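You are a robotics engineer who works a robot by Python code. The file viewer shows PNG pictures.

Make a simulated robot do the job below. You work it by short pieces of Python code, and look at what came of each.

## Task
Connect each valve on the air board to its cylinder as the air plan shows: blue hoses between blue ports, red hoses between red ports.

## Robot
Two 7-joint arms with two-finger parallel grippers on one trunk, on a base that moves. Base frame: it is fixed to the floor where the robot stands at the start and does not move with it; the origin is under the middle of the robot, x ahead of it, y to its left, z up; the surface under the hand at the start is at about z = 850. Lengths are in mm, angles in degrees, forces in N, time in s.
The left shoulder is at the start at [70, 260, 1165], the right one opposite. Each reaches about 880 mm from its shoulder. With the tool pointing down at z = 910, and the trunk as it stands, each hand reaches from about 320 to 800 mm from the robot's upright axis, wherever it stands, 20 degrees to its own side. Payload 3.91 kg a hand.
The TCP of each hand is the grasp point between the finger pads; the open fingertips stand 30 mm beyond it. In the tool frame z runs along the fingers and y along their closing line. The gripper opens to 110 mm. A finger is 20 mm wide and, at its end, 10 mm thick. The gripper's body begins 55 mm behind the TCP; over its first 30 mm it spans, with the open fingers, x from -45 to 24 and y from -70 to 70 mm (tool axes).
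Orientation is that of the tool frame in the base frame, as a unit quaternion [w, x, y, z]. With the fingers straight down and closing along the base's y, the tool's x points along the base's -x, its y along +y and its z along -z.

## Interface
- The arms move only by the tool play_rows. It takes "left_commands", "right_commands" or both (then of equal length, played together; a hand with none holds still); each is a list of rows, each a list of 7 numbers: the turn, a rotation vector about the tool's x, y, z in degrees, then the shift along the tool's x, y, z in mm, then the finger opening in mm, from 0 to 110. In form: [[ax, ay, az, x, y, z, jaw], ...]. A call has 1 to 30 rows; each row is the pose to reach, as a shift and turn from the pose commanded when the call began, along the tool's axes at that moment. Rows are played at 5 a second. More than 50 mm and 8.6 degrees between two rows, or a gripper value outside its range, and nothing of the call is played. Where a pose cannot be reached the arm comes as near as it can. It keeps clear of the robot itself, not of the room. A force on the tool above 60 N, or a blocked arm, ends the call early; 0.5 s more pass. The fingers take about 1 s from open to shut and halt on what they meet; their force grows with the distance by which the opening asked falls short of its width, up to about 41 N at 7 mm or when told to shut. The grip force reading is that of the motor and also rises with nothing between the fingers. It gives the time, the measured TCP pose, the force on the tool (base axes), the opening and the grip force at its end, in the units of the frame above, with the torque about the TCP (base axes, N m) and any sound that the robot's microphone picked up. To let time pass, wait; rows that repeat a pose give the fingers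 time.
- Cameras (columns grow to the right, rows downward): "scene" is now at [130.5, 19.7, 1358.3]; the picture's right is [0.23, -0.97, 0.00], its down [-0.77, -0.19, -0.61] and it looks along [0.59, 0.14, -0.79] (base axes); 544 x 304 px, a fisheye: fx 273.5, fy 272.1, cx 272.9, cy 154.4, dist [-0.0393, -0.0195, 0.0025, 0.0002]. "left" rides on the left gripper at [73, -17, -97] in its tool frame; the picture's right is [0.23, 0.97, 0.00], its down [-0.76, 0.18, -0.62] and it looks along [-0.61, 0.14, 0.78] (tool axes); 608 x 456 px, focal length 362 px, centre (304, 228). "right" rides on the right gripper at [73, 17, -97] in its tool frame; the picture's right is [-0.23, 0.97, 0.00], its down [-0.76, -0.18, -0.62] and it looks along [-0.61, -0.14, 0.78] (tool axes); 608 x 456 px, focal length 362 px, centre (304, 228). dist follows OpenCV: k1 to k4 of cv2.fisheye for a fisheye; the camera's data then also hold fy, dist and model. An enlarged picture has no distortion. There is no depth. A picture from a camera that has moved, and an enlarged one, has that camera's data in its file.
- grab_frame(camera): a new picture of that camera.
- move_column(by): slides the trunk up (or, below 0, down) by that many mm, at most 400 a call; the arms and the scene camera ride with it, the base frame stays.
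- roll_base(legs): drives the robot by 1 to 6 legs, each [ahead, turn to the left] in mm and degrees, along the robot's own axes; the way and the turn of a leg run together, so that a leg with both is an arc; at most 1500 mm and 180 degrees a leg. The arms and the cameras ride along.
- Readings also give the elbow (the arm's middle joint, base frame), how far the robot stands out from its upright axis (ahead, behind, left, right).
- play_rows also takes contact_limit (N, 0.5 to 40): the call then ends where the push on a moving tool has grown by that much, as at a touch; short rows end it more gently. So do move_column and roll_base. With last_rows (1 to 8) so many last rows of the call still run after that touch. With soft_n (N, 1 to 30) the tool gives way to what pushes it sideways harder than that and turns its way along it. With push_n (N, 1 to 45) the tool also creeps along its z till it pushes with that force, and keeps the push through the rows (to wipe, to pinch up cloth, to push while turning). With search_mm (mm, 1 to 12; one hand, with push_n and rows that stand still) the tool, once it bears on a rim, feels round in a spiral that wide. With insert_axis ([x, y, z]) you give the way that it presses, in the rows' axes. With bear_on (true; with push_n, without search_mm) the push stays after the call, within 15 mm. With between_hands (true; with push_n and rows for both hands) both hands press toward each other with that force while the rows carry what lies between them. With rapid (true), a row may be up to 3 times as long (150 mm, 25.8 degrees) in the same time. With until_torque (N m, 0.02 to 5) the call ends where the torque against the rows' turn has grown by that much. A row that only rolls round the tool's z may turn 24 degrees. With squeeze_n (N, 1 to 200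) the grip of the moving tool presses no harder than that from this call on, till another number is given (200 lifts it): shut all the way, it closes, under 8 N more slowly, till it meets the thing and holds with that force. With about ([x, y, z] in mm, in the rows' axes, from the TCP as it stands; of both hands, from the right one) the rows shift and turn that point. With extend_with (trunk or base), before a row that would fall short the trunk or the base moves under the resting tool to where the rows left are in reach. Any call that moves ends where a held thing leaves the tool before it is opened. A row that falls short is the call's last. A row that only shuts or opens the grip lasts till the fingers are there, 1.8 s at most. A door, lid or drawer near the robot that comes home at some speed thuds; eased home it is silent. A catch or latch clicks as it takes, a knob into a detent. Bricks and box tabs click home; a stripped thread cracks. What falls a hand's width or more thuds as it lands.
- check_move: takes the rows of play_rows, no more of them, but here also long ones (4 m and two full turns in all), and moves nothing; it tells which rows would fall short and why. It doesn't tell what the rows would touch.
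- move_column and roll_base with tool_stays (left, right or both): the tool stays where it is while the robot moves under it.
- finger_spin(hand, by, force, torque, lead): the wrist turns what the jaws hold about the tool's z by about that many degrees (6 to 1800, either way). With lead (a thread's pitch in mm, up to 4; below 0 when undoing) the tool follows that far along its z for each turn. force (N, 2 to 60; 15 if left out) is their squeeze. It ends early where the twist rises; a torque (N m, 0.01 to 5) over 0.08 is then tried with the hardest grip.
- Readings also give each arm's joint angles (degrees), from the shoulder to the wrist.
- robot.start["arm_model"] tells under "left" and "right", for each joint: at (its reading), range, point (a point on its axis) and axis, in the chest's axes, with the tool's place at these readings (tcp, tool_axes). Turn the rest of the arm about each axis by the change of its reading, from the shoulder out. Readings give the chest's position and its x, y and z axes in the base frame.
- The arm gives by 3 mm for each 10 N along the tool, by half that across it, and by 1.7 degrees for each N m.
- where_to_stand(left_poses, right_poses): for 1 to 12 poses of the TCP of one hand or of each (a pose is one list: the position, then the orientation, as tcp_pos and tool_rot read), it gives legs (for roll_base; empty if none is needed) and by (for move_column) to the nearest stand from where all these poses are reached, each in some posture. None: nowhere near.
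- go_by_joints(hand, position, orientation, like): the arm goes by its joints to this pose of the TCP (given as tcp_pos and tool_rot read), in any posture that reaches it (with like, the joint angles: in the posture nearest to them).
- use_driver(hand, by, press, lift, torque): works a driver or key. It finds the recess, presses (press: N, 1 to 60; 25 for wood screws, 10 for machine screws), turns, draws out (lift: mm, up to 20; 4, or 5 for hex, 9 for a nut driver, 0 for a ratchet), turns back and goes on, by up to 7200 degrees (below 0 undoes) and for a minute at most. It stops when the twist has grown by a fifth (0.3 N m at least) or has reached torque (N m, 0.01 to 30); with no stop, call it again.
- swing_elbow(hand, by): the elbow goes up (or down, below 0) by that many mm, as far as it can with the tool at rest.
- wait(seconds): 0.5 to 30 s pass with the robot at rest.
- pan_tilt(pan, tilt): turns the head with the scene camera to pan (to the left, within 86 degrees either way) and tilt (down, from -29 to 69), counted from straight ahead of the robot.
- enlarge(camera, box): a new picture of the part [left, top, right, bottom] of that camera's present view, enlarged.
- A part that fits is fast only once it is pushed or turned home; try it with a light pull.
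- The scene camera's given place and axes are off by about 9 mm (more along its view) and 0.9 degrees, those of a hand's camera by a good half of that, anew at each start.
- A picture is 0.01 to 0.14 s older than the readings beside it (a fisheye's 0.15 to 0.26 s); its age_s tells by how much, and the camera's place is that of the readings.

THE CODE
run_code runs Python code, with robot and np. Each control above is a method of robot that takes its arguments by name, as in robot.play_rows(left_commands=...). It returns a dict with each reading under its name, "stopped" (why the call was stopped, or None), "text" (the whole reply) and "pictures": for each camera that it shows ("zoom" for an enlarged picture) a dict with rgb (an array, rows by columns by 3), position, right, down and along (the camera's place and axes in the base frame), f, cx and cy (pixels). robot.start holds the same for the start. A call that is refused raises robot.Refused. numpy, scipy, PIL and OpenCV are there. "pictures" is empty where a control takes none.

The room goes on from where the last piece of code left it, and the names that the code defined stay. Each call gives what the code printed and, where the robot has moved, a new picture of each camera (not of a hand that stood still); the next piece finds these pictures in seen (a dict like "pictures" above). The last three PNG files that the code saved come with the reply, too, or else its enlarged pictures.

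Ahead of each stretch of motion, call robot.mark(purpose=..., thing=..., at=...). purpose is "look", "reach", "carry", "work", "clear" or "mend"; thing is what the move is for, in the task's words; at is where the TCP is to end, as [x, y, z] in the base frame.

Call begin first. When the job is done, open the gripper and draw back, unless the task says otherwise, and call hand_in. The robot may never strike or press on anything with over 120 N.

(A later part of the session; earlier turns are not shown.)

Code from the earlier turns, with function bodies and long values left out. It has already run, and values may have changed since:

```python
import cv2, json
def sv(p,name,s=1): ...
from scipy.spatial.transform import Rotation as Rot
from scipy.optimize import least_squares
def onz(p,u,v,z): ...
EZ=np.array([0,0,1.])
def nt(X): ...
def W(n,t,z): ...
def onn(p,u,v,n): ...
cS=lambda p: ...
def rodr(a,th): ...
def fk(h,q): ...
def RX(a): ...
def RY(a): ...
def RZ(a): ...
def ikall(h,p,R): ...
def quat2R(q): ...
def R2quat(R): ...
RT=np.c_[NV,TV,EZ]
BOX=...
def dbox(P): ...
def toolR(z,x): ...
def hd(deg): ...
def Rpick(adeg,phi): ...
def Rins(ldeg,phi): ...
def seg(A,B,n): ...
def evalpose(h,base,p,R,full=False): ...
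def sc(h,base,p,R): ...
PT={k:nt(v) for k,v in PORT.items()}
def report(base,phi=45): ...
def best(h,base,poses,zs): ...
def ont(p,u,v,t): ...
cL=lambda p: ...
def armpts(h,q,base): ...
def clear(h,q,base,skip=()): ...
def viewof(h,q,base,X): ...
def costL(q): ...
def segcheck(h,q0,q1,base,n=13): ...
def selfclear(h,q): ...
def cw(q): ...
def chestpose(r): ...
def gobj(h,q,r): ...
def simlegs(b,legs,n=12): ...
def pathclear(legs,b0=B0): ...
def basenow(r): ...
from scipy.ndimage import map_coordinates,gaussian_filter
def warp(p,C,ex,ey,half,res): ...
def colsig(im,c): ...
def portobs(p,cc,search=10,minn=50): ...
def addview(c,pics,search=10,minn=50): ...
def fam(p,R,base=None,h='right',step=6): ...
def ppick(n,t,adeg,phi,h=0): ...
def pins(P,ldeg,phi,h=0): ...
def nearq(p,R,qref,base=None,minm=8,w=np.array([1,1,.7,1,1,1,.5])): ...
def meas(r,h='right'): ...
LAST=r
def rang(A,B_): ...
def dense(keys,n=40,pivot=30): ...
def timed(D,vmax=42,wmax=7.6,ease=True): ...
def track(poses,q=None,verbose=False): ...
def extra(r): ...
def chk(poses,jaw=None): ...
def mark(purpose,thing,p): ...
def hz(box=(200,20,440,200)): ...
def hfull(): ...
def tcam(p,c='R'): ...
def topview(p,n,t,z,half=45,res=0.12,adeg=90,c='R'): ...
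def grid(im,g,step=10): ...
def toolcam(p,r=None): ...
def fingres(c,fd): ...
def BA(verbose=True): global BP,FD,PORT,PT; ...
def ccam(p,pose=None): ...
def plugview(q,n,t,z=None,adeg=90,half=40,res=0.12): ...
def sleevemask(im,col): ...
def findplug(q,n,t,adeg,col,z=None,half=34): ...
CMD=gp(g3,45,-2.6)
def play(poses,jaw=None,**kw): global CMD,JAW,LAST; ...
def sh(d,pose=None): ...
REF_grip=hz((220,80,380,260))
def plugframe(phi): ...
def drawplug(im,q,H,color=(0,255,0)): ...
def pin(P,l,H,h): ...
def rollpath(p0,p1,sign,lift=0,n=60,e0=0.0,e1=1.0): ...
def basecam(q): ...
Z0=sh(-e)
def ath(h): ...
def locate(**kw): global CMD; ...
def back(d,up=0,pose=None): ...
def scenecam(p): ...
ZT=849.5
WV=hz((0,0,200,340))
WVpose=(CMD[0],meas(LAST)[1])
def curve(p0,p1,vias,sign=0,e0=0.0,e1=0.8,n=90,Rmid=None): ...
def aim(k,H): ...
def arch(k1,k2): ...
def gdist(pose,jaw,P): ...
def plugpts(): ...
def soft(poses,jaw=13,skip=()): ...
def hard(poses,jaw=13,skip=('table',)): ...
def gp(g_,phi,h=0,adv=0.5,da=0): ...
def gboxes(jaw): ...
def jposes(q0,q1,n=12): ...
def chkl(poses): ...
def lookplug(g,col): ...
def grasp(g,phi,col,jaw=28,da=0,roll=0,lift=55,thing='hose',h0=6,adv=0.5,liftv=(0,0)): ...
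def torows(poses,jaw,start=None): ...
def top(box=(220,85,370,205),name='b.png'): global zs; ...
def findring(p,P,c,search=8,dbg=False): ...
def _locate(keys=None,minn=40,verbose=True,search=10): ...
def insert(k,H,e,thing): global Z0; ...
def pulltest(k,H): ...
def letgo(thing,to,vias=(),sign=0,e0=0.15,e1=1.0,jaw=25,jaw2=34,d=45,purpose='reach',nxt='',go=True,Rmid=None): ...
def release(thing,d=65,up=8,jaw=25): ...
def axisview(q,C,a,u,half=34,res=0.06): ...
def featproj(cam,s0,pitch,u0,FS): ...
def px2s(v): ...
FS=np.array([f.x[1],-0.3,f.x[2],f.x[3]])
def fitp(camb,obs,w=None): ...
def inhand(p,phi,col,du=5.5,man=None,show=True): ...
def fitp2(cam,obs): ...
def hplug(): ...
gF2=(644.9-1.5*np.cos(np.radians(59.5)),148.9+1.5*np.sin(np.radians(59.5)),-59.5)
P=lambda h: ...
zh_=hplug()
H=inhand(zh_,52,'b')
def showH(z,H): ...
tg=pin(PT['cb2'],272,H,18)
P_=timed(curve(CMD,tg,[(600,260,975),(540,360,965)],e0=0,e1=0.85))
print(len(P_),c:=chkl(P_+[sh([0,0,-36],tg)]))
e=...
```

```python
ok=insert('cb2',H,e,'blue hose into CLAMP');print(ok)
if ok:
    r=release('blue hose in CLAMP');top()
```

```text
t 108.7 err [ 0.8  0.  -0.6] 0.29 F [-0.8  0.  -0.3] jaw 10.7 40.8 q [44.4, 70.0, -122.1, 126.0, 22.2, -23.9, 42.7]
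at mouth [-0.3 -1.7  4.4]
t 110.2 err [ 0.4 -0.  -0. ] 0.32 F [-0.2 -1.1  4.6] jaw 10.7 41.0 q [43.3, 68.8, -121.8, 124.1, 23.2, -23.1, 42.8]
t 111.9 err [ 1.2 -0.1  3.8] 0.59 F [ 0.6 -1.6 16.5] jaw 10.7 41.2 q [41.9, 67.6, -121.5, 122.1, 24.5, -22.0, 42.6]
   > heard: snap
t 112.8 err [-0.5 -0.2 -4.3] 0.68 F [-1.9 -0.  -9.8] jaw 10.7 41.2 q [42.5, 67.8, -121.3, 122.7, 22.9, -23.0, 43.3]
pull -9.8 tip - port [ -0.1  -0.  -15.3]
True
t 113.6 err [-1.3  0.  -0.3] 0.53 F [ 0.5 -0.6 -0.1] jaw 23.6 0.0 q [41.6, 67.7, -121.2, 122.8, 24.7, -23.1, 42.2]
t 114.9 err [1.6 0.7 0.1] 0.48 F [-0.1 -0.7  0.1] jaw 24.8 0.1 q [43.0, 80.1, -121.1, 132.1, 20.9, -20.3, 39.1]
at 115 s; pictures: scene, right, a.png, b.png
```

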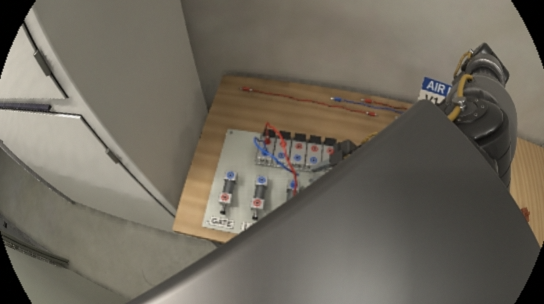

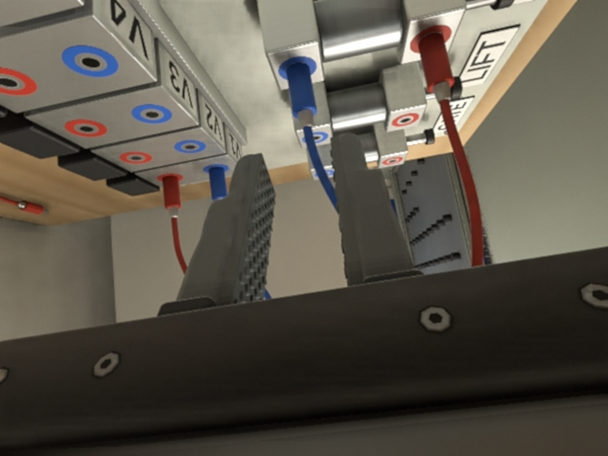

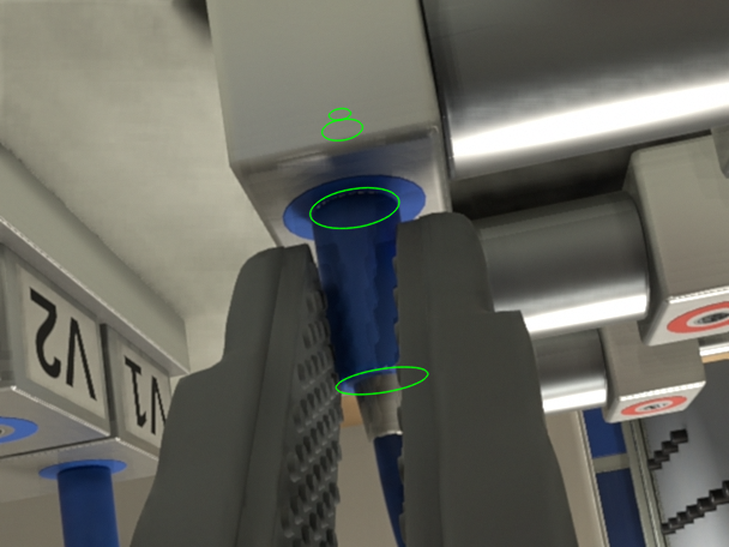

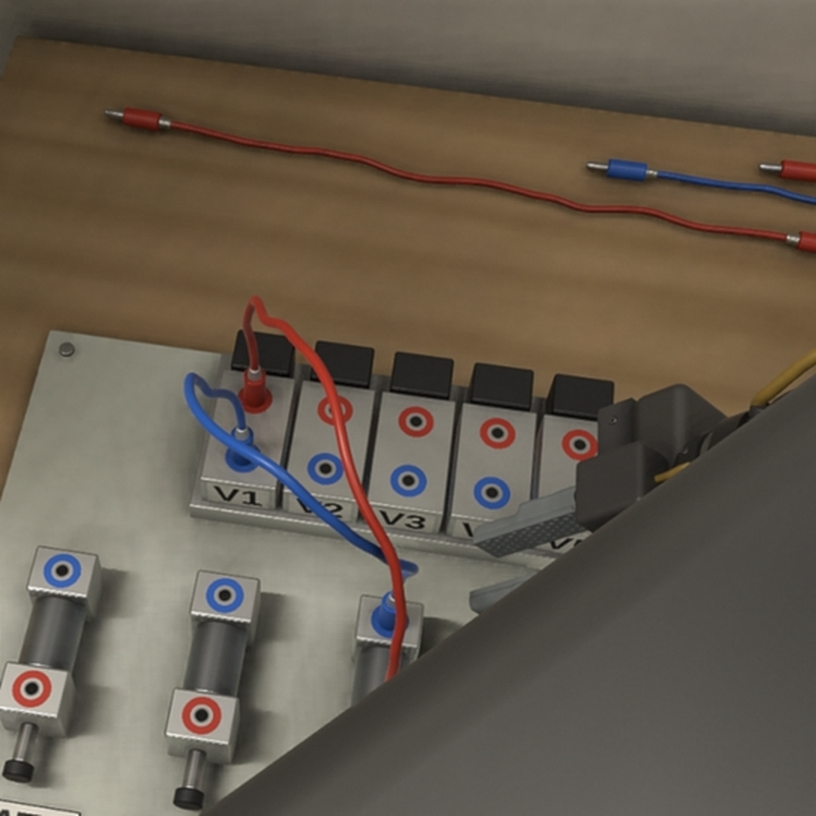

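```python
arch('vb0','cb2');HALF=[]
def pulltest(k,H):
    global HZERO
    F=RT.T@np.array(LAST['right_wrist_force']);h=CMD[0][2]-Z0[0][2];hp=h+(F[2]+5)/2.6;HZERO=hp-2.2
    r=play([ath(hp-4),ath(hp-0.4),ath(hp),ath(hp)]);F=RT.T@np.array(r['right_wrist_force'])
    ps=locate(verbose=False,search=12)
    if ps: print('pull',round(F[2],1),'tip - port',ps[0]+ps[1]@H['tip']-PT[k])
    zz=hz((200,60,400,260));sv(drawplug(zz['rgb'].copy(),toolcam(zz),H),'a.png',1.2)
    return F[2]<-2.5
def release(thing,d=65,up=8,jaw=25):
    b=back(d,up,ath(HZERO));mark('clear',thing,b[0])
    r=play([ath(HZERO)],jaw-1)
    return play(timed(dense([CMD,back(25),b]),vmax=28),jaw)
q=ccam(WV,WVpose);im,g=plugview(q,925,190,z=ZT,adeg=-90,half=90,res=0.25);sv(grid(im,g,10),'a.png',1.2)
gJ=findplug(q,923,163,90,'r');gHr=findplug(q,860,150,-90,'r')
gH=(899,623,86.5)
tg=gp(gH,44,35,da=-14);hard([gp(gH,44,0,da=-14)],26);fam(*gp(gH,44,0,da=-14))
P_=timed(curve(CMD,tg,[(650,350,1000),(790,470,1000),(870,590,945)],sign=-1,e0=0.05,e1=0.9));print(len(P_),chkl(P_+[gp(gH,44,-2,da=-14)]));soft(P_,30);hard(P_,30)
```

```text
plug [923.6 160.9  90. ] size 17.85 30.0 fill 0.88
plug [861.5 150.  -94.2] size 15.21 29.12 fill 0.9
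hard (11, 'body', 'wall', 0)
   [ 44.9   9.2  60.9  22.4 -17.1 -47.5 109.7] 6 61 [ 601.8  380.  1163.3]
   [ 44.7  11.2  55.9  19.5 -21.1 -44.6 116. ] 3 61 [ 608.7  370.8 1165.7]
   [ 49.8   5.3  78.9  26.3   3.4 -51.8  80. ] 10 61 [ 599.1  408.4 1177.3]
   [ 54.1   7.1  91.5  22.3  17.2 -47.5  59.8] 6 61 [ 615.4  407.6 1195.3]
   [  52.    27.3  -80.4   22.4  -17.1   22.1 -120. ] 6 61 [ 649.1  344.2 1202.5]
   [  57.1   26.3 -128.8   22.9   16.1   22.1  -72. ] 6 61 [ 651.6  347.1 1207.3]
   [  56.    28.2 -113.1   26.1    5.1   22.8  -88. ] 10 61 [ 655.4  340.3 1210. ]
25 every row is in reach
arches {} plugs (68, 'fing', 0)
hard (11, 'body', 'wall', 24)
at 115 s; pictures: scene, a.png, plug.png
```

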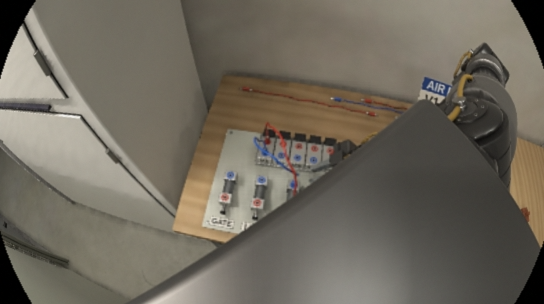

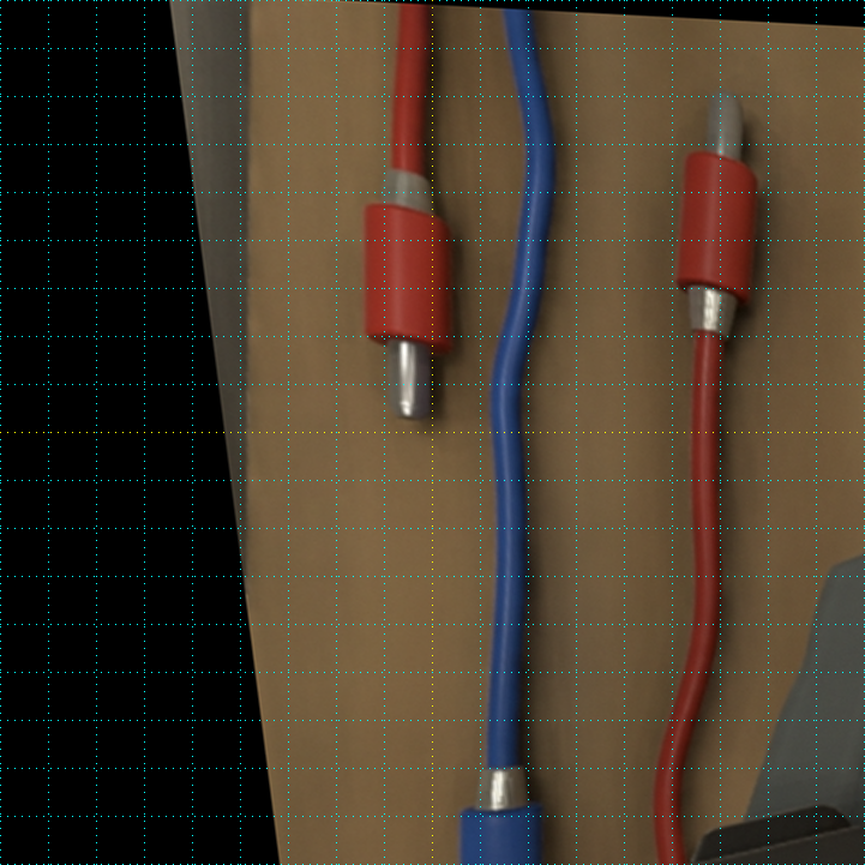

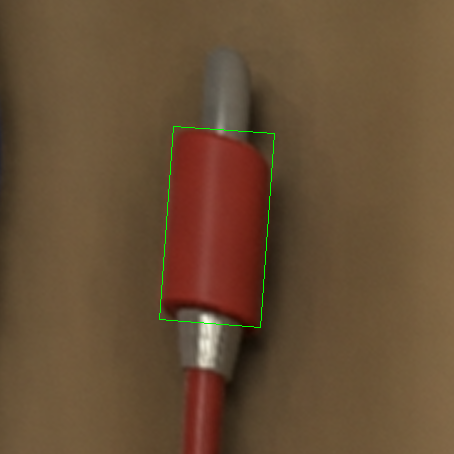

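```python
BOX['wall']=([963,-2000,0],[1200,2000,2500]);BL=np.array([b[0] for b in BOX.values()],float);BH=np.array([b[1] for b in BOX.values()],float)
tg=gp(gH,44,35,da=-16)
P_=timed(curve(CMD,tg,[(650,350,1000),(790,470,1000),(870,590,945)],sign=-1,e0=0.05,e1=0.9));print(len(P_),c:=chkl(P_+[gp(gH,44,-2,da=-16)]));hard(P_,30)
mark('reach','red hose for V2',gp(gH,44,0,da=-16)[0])
r=play(P_,np.linspace(25,36,len(P_)))
g_=lookplug(gH,'r')
```

```text
25 every row is in reach
hard (11, 'body', 'wall', 24)
t 120.7 err [ 0.4 -0.4 -1.9] 0.3 F [0.3 0.8 0.5] jaw 35.7 0.0 q [61.9, 36.1, -113.5, 45.5, 1.9, 11.4, -88.9]
plug [899.3 623.9  85.6] size 13.74 28.49 fill 0.94
at 121 s; pictures: scene, right, plug.png
```

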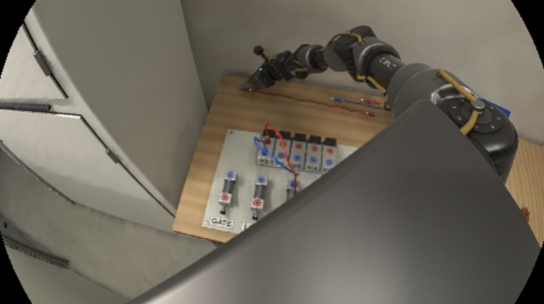

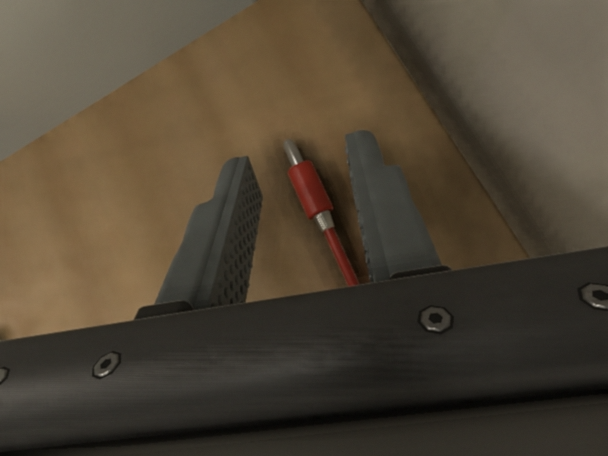

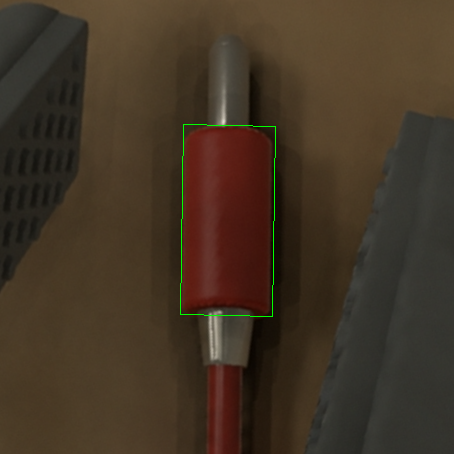

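```python
def grasp(g,phi,col,jaw=28,da=0,roll=0,lift=55,thing='hose',h0=6,adv=0.8,liftv=(0,0),hmax=3):
    def P(h):
        p,R=gp(g,phi,h,adv=adv,da=da)
        if roll:
            f=p+30*R[:,2];R=rodr(hd(g[2]+da),np.radians(roll))@R;p=f-30*R[:,2]+[0,0,16*np.sin(np.radians(abs(roll)))]
        return p,R
    hn=CMD[0][2]-P(0)[0][2]
    r=play(timed(dense([CMD,P(min(hn,max(h0+10,hn*0.5))),P(h0)]),vmax=20),jaw)
    r=play([P(h) for h in np.r_[np.arange(h0-2,3,-2),np.arange(2.5,-7.1,-1.2)]],contact_limit=2.5)
    ht=CMD[0][2]-P(0)[0][2];print('touch at h',round(ht,1),'meas',round(meas(r)[0][2]-P(0)[0][2],1))
    if not r['stopped'] or ht>hmax: print('NO PROPER TOUCH');sv(hz((220,80,380,260)),'a.png');return None
    return grip(phi,col,thing,[liftv[0],liftv[1],lift])
def grip(phi,col,thing,d):
    r=play([CMD],0)
    if not 9.5<r['right_gripper_width']<12.5: print('BAD GRIP');sv(hplug(),'a.png');return None
    mark('carry',thing,CMD[0]+d)
    r=play(timed(dense([CMD,sh([0,0,12]),sh(d)]),vmax=28))
    global zh_
    zh_=hplug();H=inhand(zh_,phi,col);showH(zh_,H);return H
H=grasp((g_[0],g_[1],86.3),44,'r',jaw=28,da=-16,thing='red hose to V2',liftv=(-30,-10),lift=55)
```

```text
t 121.8 err [0.4 1.  0.1] 0.17 F [ 0.2 -0.   0.4] jaw 27.6 0.0 q [57.4, 30.9, -112.1, 34.0, 3.7, 16.5, -88.4]
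TOUCH stopped in row 5 ( short by [ 0.   0.  -6.6]
t 123.3 err [ 0.6  0.1 -0. ] 0.15 F [ 0.2 -0.   0.4] jaw 27.6 0.3 q [56.5, 29.7, -111.8, 31.2, 4.0, 17.8, -88.3]
   > stopped in row 5 (right hand): the force on the tool changed by as much as was asked; the commanded pose now lies on the row's line, as far along as the tool got
touch at h 0.7 meas 0.7
t 124.0 err [ 0.1 -0.   0.2] 0.15 F [-0.2 -0.   1.3] jaw 10.7 41.1 q [56.6, 30.0, -111.9, 32.0, 4.0, 17.4, -88.4]
t 125.2 err [ 0.2 -0.3 -0.4] 0.15 F [ 0.3  0.2 -0.4] jaw 10.7 41.2 q [65.3, 42.9, -113.7, 62.5, 0.3, 1.5, -90.2]
feat [115, 340, 791, 939] s0,pitch,u0 [-1.47, -0.04, -0.12] res [-0.6, 1.6, -3.0, 2.1, -0.1] left edge [-6.76, -6.16] tip dev -0.1
at 125 s; pictures: scene, right, a.png
```

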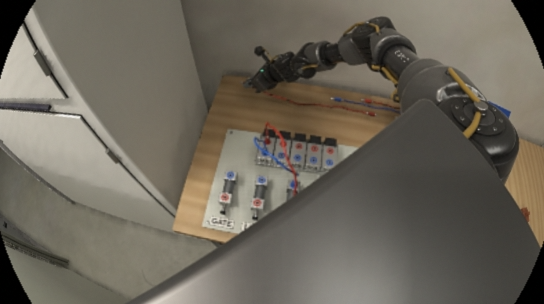

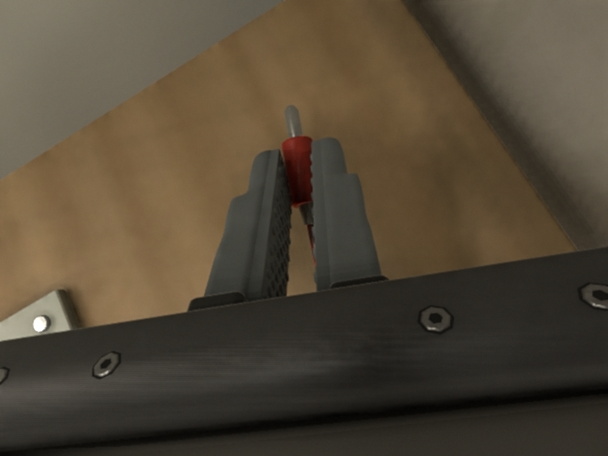

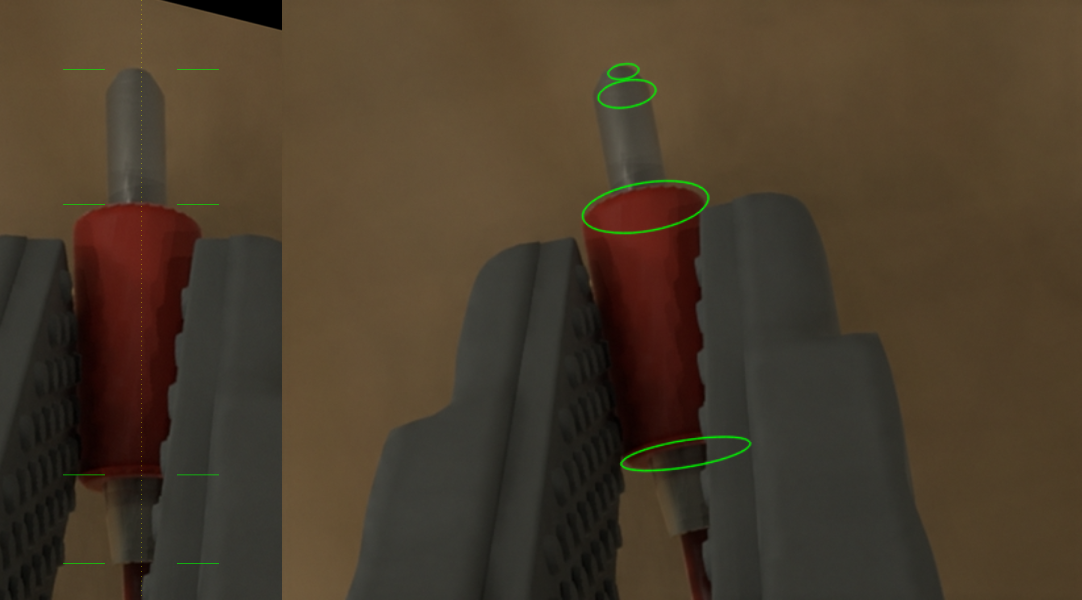

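```python
_inhand2=inhand
def inhand(p,phi,col,du=5.5,man=None):
    H=_inhand2(p,phi,col,du,man);q=toolcam(p);ey=np.array([0,1.,0])
    im,g=warp(q,H['face']+8.5*H['a'],ey,-H['a'],8,0.06);i0=len(g)//2
    f=im[i0-40:i0+30].astype(float).mean(0)+3;f=f/f.sum(-1,keepdims=True)*500+f*0.5
    gr=np.linalg.norm(np.gradient(gaussian_filter(f,(1.5,0)),axis=0),axis=1)
    best=max((min(gr[c-w],gr[c+w])+0.3*(gr[c-w]+gr[c+w]),c,w) for c in range(i0-35,i0+36) for w in range(47,53));y=g[best[1]]
    cen=H['face']-20*H['a'];a=H['a']+ey*y/28.5;a/=np.linalg.norm(a);H.update(a=a,face=cen+20*a,tip=cen+35*a);print('tip y',round(y,2),'width',best[2]*0.12);return H
def pin(P,l,H,h):
    R=Rins(l,H['phi']);v=R@H['a'];ax=np.cross(v,-EZ);R=Rot.from_rotvec(ax).as_matrix()@R
    return np.array(P,float)+[0,0,h]-R@H['tip'],R
H=inhand(zh_,44,'r');showH(zh_,H)
def carry(k,l,H,vias,thing,sign=0,e0=0,e1=0.85,h=18,go=True,Rmid=None):
    tg=pin(PT[k],l,H,h);P=timed(curve(CMD,tg,vias,sign,e0,e1,Rmid=Rmid));c=chkl(P+[sh([0,0,-h-20],tg)]);print(len(P),c);soft(P);hard(P);print(' seated:',end=' ');soft([sh([0,0,-h-14],tg)],25)
    if go and c.startswith('every'):
        mark('carry',thing,sh([0,0,-h-14],tg)[0]);play(P);e=aim(k,H);top();return e
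    return P
e=carry('vr1',272,H,[(800,530,975),(715,440,980),(660,435,960)],'red hose to V2',sign=1,e0=0.05,e1=0.9)
```

```text
feat [115, 340, 791, 939] s0,pitch,u0 [-1.47, -0.04, -0.12] res [-0.6, 1.6, -3.0, 2.1, -0.1] left edge [-6.76, -6.16] tip dev -0.1
tip y -0.56 width 5.88
25 every row is in reach
arches {} plugs (47, 'fing', 24)
hard (35, 'fing', 'valve', 24)
 seated: arches {} plugs (44, 'fing', 0)
t 130.7 err [-1.3  0.4 -2.7] 0.23 F [ 0.5  0.1 -0.8] jaw 10.7 40.6 q [47.5, 72.3, -99.8, 112.0, -2.9, -7.9, 58.5]
rings [('cr0', 65, 10.5), ('cb0', 65, 10.5), ('vb0', 44, 10.5), ('vr0', 45, 10.5), ('cb1', 72, 10.5), ('vr1', 72, 10.4)] 
  off [-1.59, 1.64, -1.49, -0.03, 0.01, -0.13] sd [0.08, 0.18, 0.12] cost 1.2
tip - port [-1.6  1.6 16.5] axis [0.0, -0.0, -1.0]
at 131 s; pictures: scene, right, a.png, b.png
```

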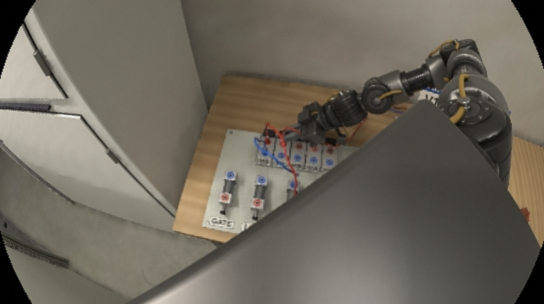

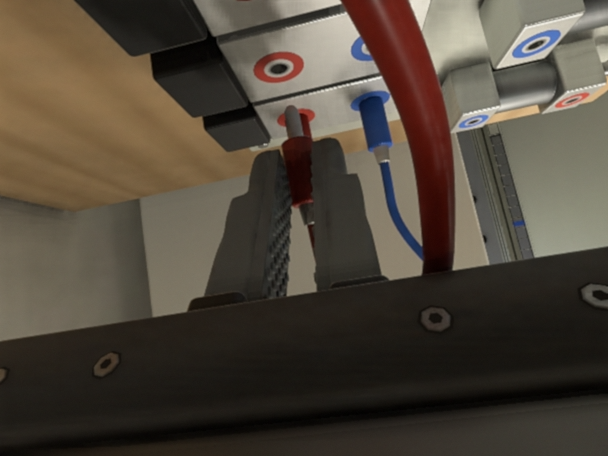

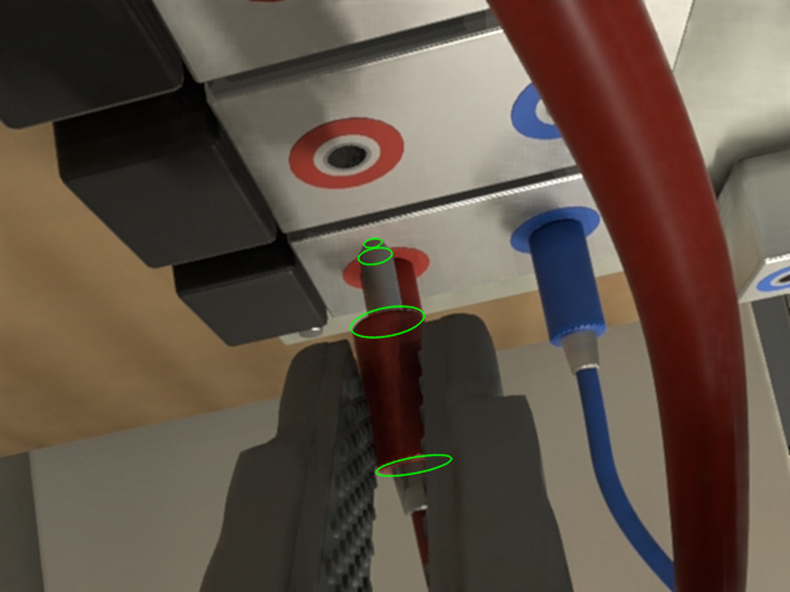

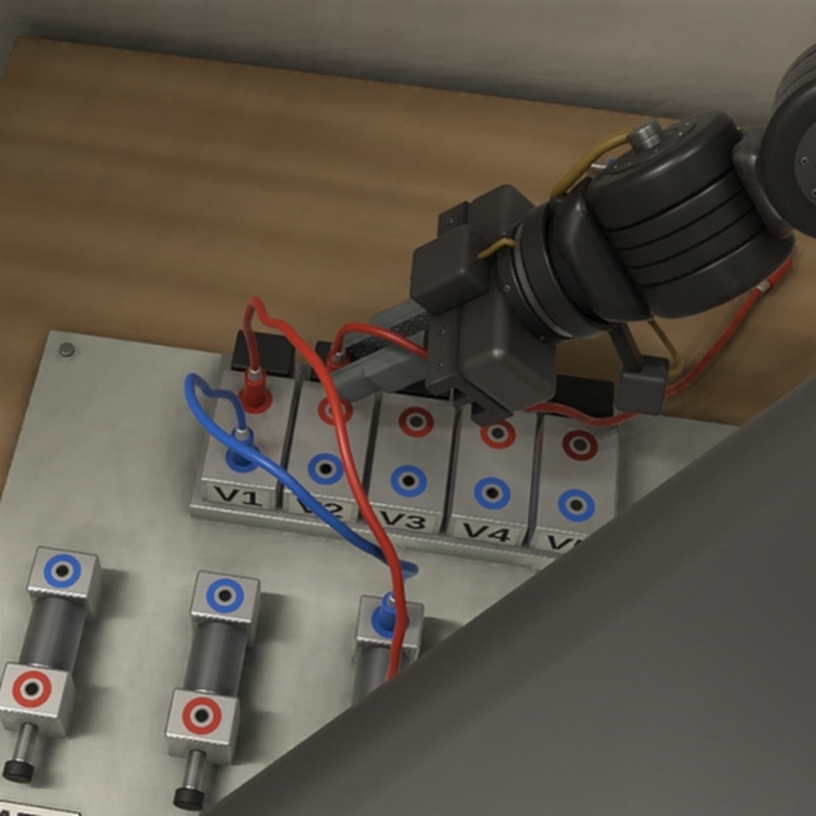

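```python
ok=insert('vr1',H,e,'red hose into V2');print(ok)
if ok:
    HALF=['vr1'];r=release('red hose in V2');top((240,70,400,200))
```

```text
t 131.5 err [-1.1 -0.4 -0.8] 0.23 F [ 1.1  0.1 -0.3] jaw 10.7 41.2 q [46.3, 71.3, -100.0, 109.7, -1.7, -6.7, 57.8]
at mouth [ 0.4 -0.4  4.6]
t 132.8 err [ 0.5 -0.7  1.7] 0.24 F [-1.2 -0.3  3.5] jaw 10.7 40.9 q [45.2, 70.4, -100.0, 108.2, -0.6, -6.1, 57.2]
t 134.4 err [-0.4 -1.3  5.5] 0.64 F [-1.1 -2.6 11.6] jaw 10.7 41.0 q [43.8, 69.3, -100.1, 106.2, 1.0, -5.1, 56.5]
   > heard: snap
t 135.5 err [-0.2 -0.8 -0.7] 0.28 F [-1.3 -0.1 -2.1] jaw 10.7 40.6 q [44.2, 69.4, -99.9, 106.6, -0.1, -5.6, 56.9]
pull -2.1 tip - port [  0.3  -0.2 -15. ]
False
at 136 s; pictures: scene, right, a.png
```

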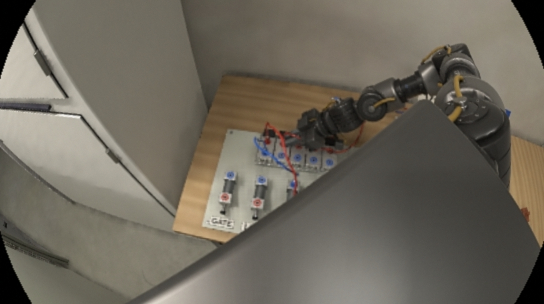

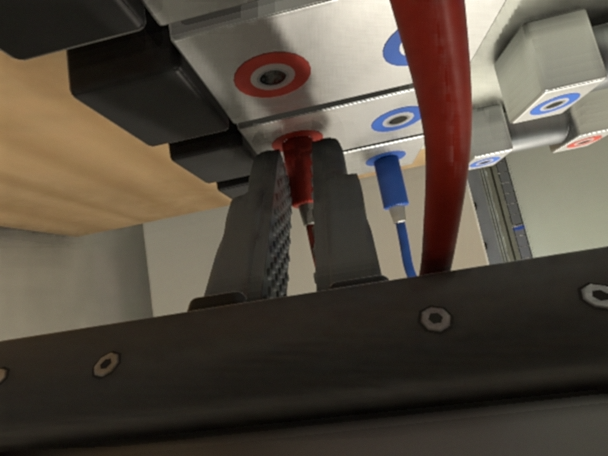

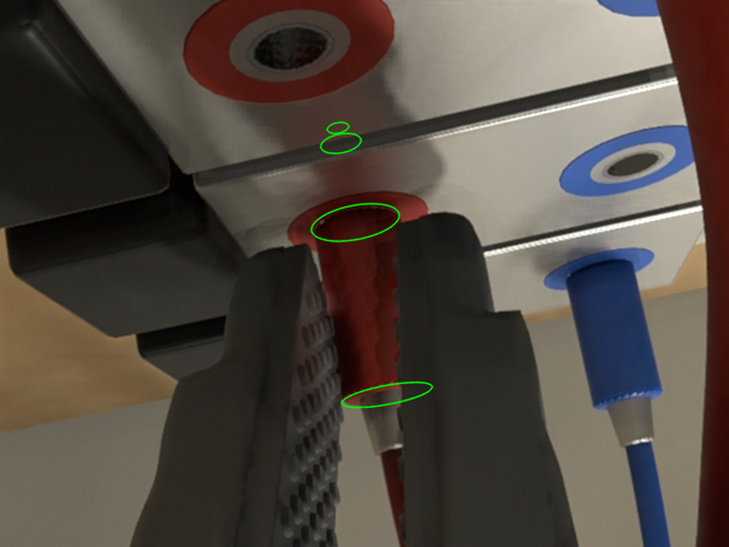

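```python
def pulltest(k,H):
    global HZERO
    F=RT.T@np.array(LAST['right_wrist_force']);h=CMD[0][2]-Z0[0][2];hp=h+(F[2]+6)/(2.15 if k[0]=='v' else 2.8)
    r=play([ath(hp-4),ath(hp-0.4),ath(hp),ath(hp)]);F=RT.T@np.array(r['right_wrist_force'])
    if F[2]>-4: hp+=1.4;r=play([ath(hp),ath(hp)]);F=RT.T@np.array(r['right_wrist_force'])
    HZERO=hp+F[2]/2.3
    ps=locate(verbose=False,search=12);d=-15
    if ps: e=ps[0]+ps[1]@H['tip']-PT[k];d=e[2];print('pull',round(F[2],1),'tip - port',e)
    zz=hz((200,60,400,260));sv(drawplug(zz['rgb'].copy(),toolcam(zz),H),'a.png',1.2)
    return F[2]<-3.8 and d<-13.2
hp=CMD[0][2]-Z0[0][2]+1.7;r=play([ath(hp),ath(hp)]);F=RT.T@np.array(r['right_wrist_force']);ps=locate(verbose=False);print(ps[0]+ps[1]@H['tip']-PT['vr1'])
HZERO=hp+F[2]/2.3
if F[2]<-4:
    HALF=['vr1'];r=release('red hose in V2');top((240,70,400,200))
```

```text
t 136.0 err [-1.2 -0.5 -4.2] 0.29 F [-2.8 -0.6 -8.8] jaw 10.7 41.2 q [44.3, 69.4, -99.8, 106.9, -0.4, -6.0, 57.0]
[  0.3  -0.3 -15. ]
t 136.9 err [-0.7  0.1 -0.6] 0.28 F [0.4 0.8 0.9] jaw 23.6 0.1 q [43.9, 69.3, -99.8, 106.3, 0.3, -5.2, 56.8]
t 138.0 err [-0.5 -0.2 -1.7] 0.1 F [ 0.5 -0.  -0.2] jaw 24.7 0.1 q [45.4, 80.0, -98.3, 115.2, -2.9, -3.8, 56.6]
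at 138 s; pictures: scene, right, b.png
```

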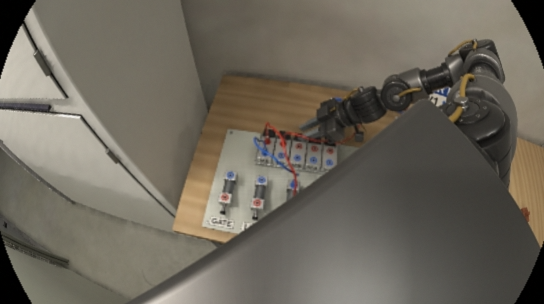

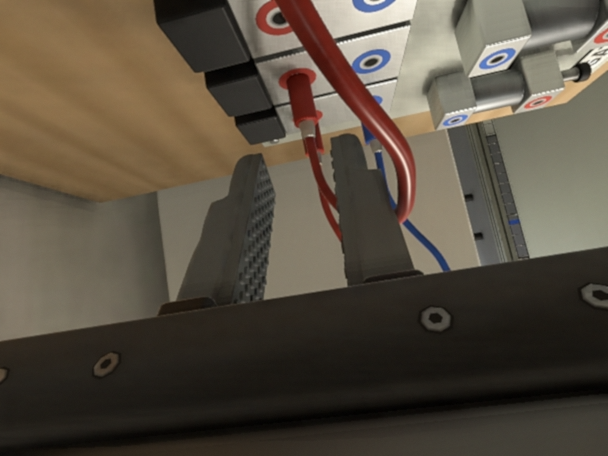

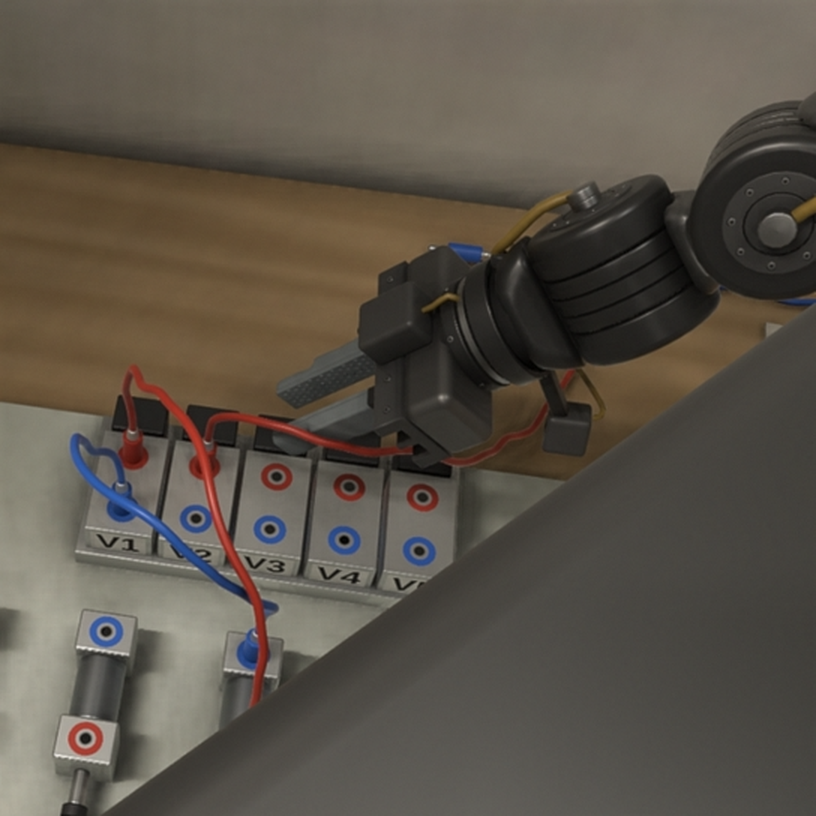

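```python
zs=robot.enlarge(camera='scene',box=[220,85,370,205])['pictures']['zoom'];cs_=scenecam(zs)
a1=onz(cs_,779/1.5,272/1.5,ZT+6.5);a0=onz(cs_,738/1.5,320/1.5,ZT+4);an=np.degrees(np.arctan2(*(a1-a0)[1::-1]));print(a1,a0,an)
g0=(a1[0]-3,a1[1]+5,-42.)
tg=gp(g0,46,50);hard([gp(g0,46,0)],28);soft([gp(g0,46,0)],28)
P_=timed(curve(CMD,tg,[(700,320,1000)],e0=0,e1=1));print(len(P_),c:=chkl(P_+[gp(g0,46,0)]));soft(P_,40);hard(P_,40)
if c.startswith('every'):
    mark('reach','other plug of the red hose',gp(g0,46,0)[0])
    r=play(P_,np.linspace(25,48,len(P_)));g_=lookplug(g0,'r')
```

```text
[833.8 178.8 856. ] [791.7 205.5 853.5] -32.37748367079006
hard (44, 'cbox', 'valve', 0)
arches {} plugs (119, 'wrist', 0)
15 every row is in reach
arches {} plugs (54, 'fing', 0)
hard (62, 'fing', 'valve', 0)
t 142.0 err [-0.4 -0.3 -1.2] 0.21 F [-0.2 -0.   0.1] jaw 47.8 0.1 q [56.9, 60.8, -103.8, 89.4, -72.5, -54.2, 37.7]
plug [834.  178.  -26.5] size 13.14 28.06 fill 0.94
at 142 s; pictures: scene, right, plug.png
```

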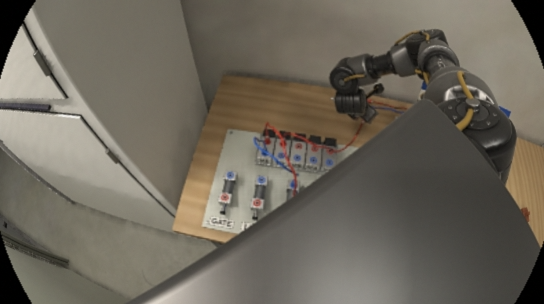

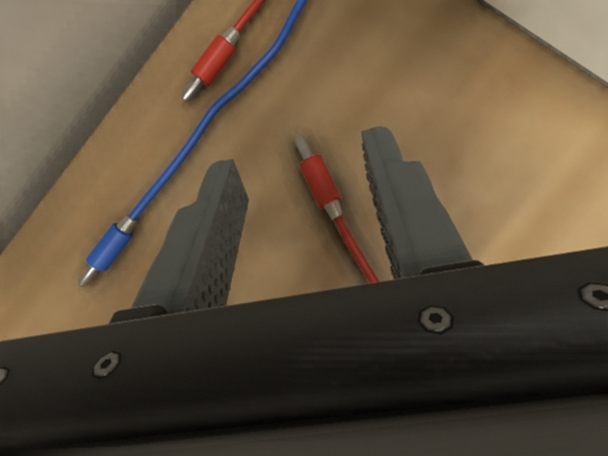

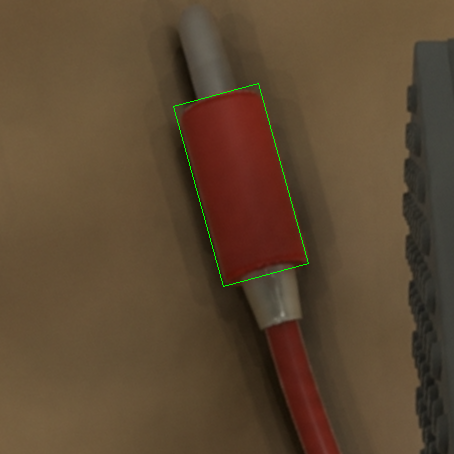

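```python
print(c:=chkl([gp(g_,46,20),gp(g_,46,-3)]));hard([gp(g_,46,0)],28)
if c.startswith('every'): H=grasp(g_,46,'r',jaw=28,thing='red hose to SLIDE',liftv=(-20,10),lift=55)
```

```text
every row is in reach
hard (46, 'cbox', 'board', 0)
t 143.5 err [-1.1 -0.5  1.5] 0.22 F [ 0.4  0.2 -0.4] jaw 27.8 0.0 q [54.5, 64.3, -115.2, 90.5, -36.3, -58.8, 6.1]
TOUCH stopped in row 6 ( short by [ 0.   0.  -6.7]
t 145.1 err [1.2 0.1 0.1] 0.22 F [-0.3 -0.   0.2] jaw 27.8 0.0 q [53.9, 63.5, -115.5, 89.1, -35.1, -58.3, 5.6]
   > stopped in row 6 (right hand): the force on the tool changed by as much as was asked; the commanded pose now lies on the row's line, as far along as the tool got
touch at h 0.8 meas 0.9
t 145.8 err [ 1.2 -0.   0.1] 0.15 F [-0.9 -0.3  0.8] jaw 10.6 40.4 q [53.9, 63.6, -115.5, 89.2, -35.2, -58.3, 5.6]
t 146.8 err [1.3 0.6 1. ] 0.3 F [-0.5 -0.3  0.6] jaw 10.6 40.7 q [56.2, 68.3, -107.8, 101.5, -54.5, -63.7, 16.6]
feat [123, 353, 803, 948] s0,pitch,u0 [-1.85, -0.7, -0.5] res [-0.5, 1.4, -2.6, 1.7, -0.2] left edge [-6.4, -6.22] tip dev -0.16
tip y -0.14 width 5.88
at 147 s; pictures: scene, right, a.png
```

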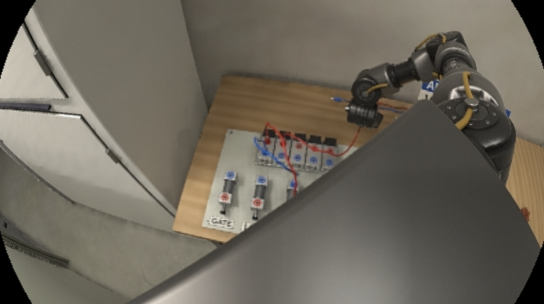

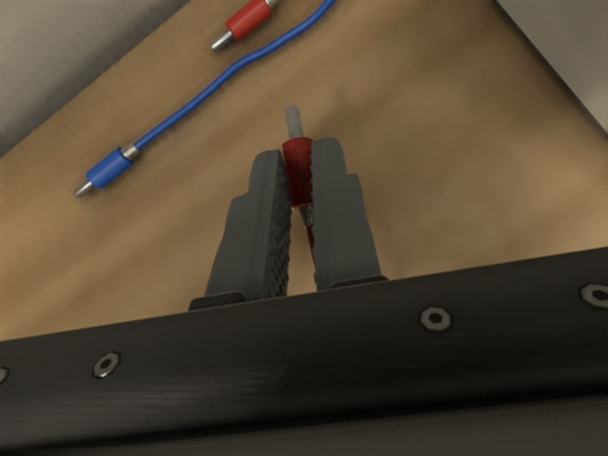

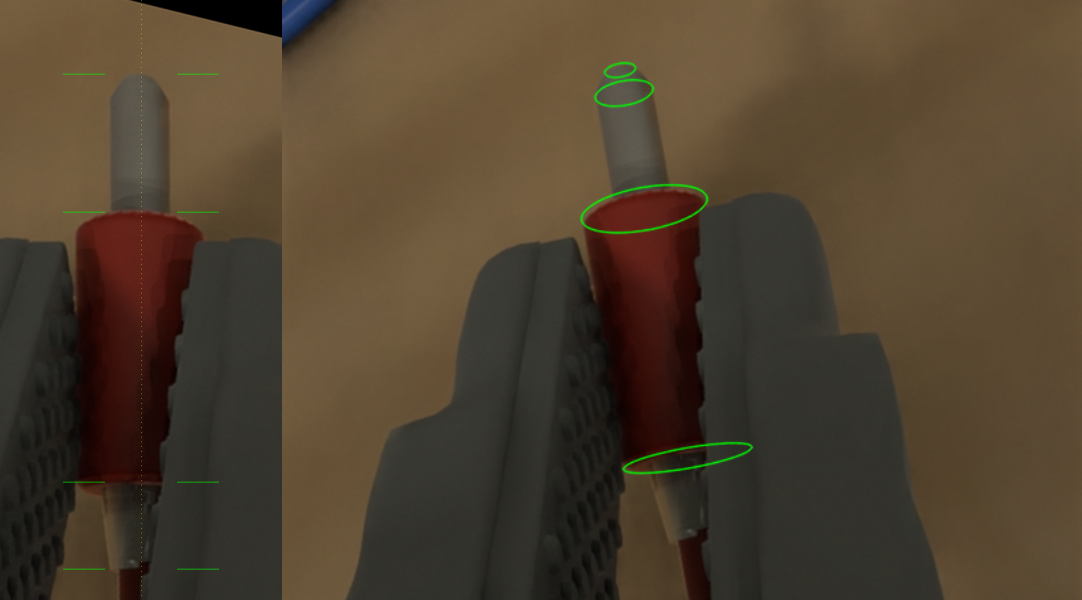

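```python
e=carry('cr3',270,H,[(700,250,975),(540,295,975)],'red hose to SLIDE',e0=0,e1=0.85)
```

```text
18 every row is in reach
arches {} plugs (89, 'fing', 17)
hard (36, 'fing', 'cyl', 17)
 seated: arches {} plugs (88, 'fing', 0)
t 150.8 err [-1.3  0.8 -0.3] 0.2 F [0.6 1.  0.4] jaw 10.6 41.1 q [20.4, 73.0, -125.1, 129.1, 48.6, -11.7, 21.7]
rings [('vb0', 58, 10.5), ('vr0', 51, 10.5), ('vb1', 72, 10.6), ('vr1', 51, 10.6), ('cb2', 57, 10.5), ('vb2', 72, 10.6), ('vr2', 72, 10.7), ('cr3', 72, 10.5), ('cb3', 72, 10.5), ('vb3', 72, 10.6)] 
  off [-1.29, 1.3, -1.57, -0.07, 0.11, 0.1] sd [0.07, 0.15, 0.1] cost 1.5
tip - port [-1.5  1.1 16.3] axis [-0.004, -0.004, -1.0]
at 151 s; pictures: scene, right, a.png, b.png
```

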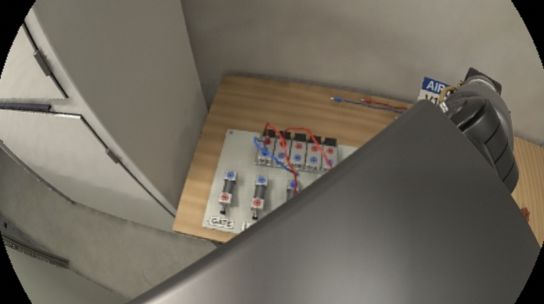

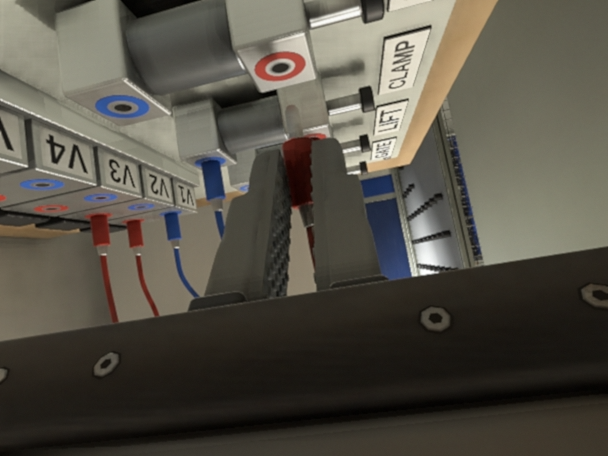

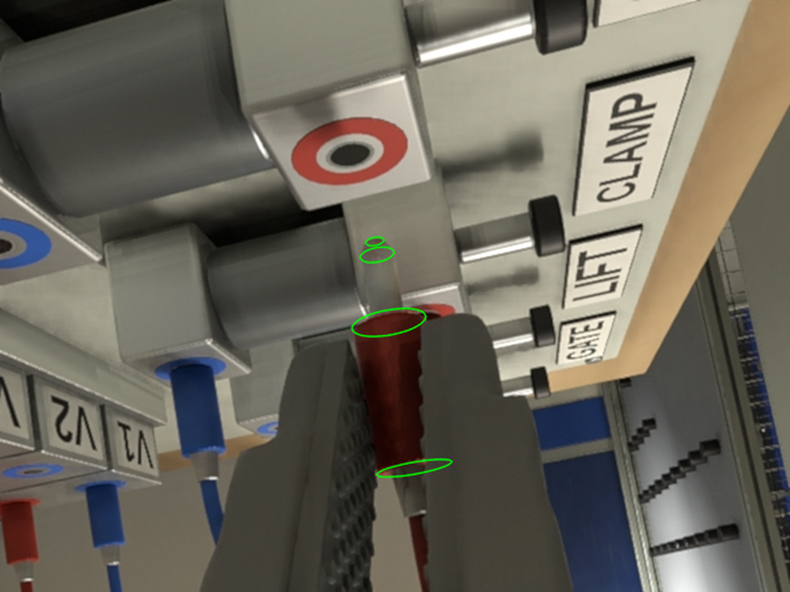

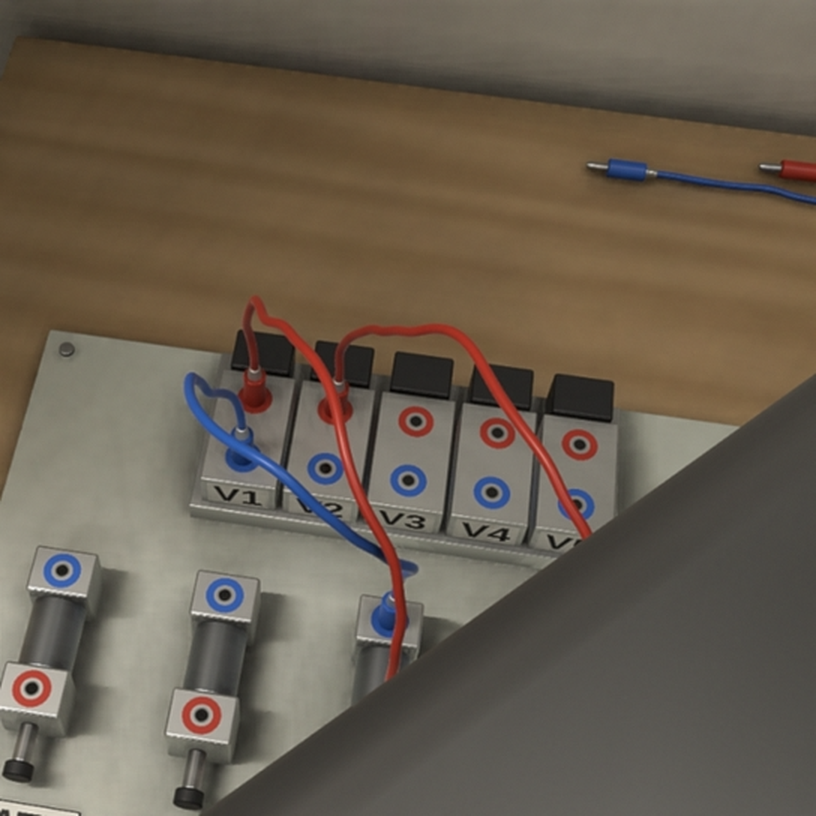

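```python
ok=insert('cr3',H,e,'red hose into SLIDE');print(ok)
if ok:
    HALF=[];arch('vr1','cr3');r=release('red hose in SLIDE');top((240,70,400,200))
```

```text
t 151.7 err [-1.  -0.2 -1.5] 0.2 F [ 0.3  0.1 -0.3] jaw 10.6 41.5 q [20.1, 71.9, -124.6, 126.5, 48.5, -11.0, 23.4]
at mouth [ 1.2 -0.4  4.2]
t 153.0 err [0.  0.1 0.3] 0.16 F [-0.5  0.2  2.9] jaw 10.6 40.9 q [19.5, 70.7, -124.3, 124.5, 48.9, -10.4, 24.2]
t 154.6 err [-0.3 -0.6  4.1] 0.49 F [-0.7 -1.7 14.1] jaw 10.6 40.9 q [18.9, 69.4, -123.8, 122.1, 49.2, -9.6, 25.5]
   > heard: snap
t 155.5 err [-0.  -0.9 -2.3] 0.69 F [-1.3  1.1 -9. ] jaw 10.6 41.3 q [19.2, 69.6, -123.7, 123.0, 48.5, -11.0, 25.0]
pull -9.0 tip - port [ -0.   -0.1 -15.3]
True
t 156.3 err [0.2 0.6 0.4] 0.26 F [ 0.2  0.4 -0.2] jaw 23.3 0.0 q [18.5, 69.2, -123.6, 122.2, 49.4, -10.2, 24.8]
t 157.6 err [-0.4 -0.5 -0.1] 0.36 F [ 0.1 -0.9  0.1] jaw 24.9 0.1 q [12.7, 79.8, -122.4, 129.4, 49.4, -3.4, 20.0]
at 158 s; pictures: scene, right, a.png, b.png
```

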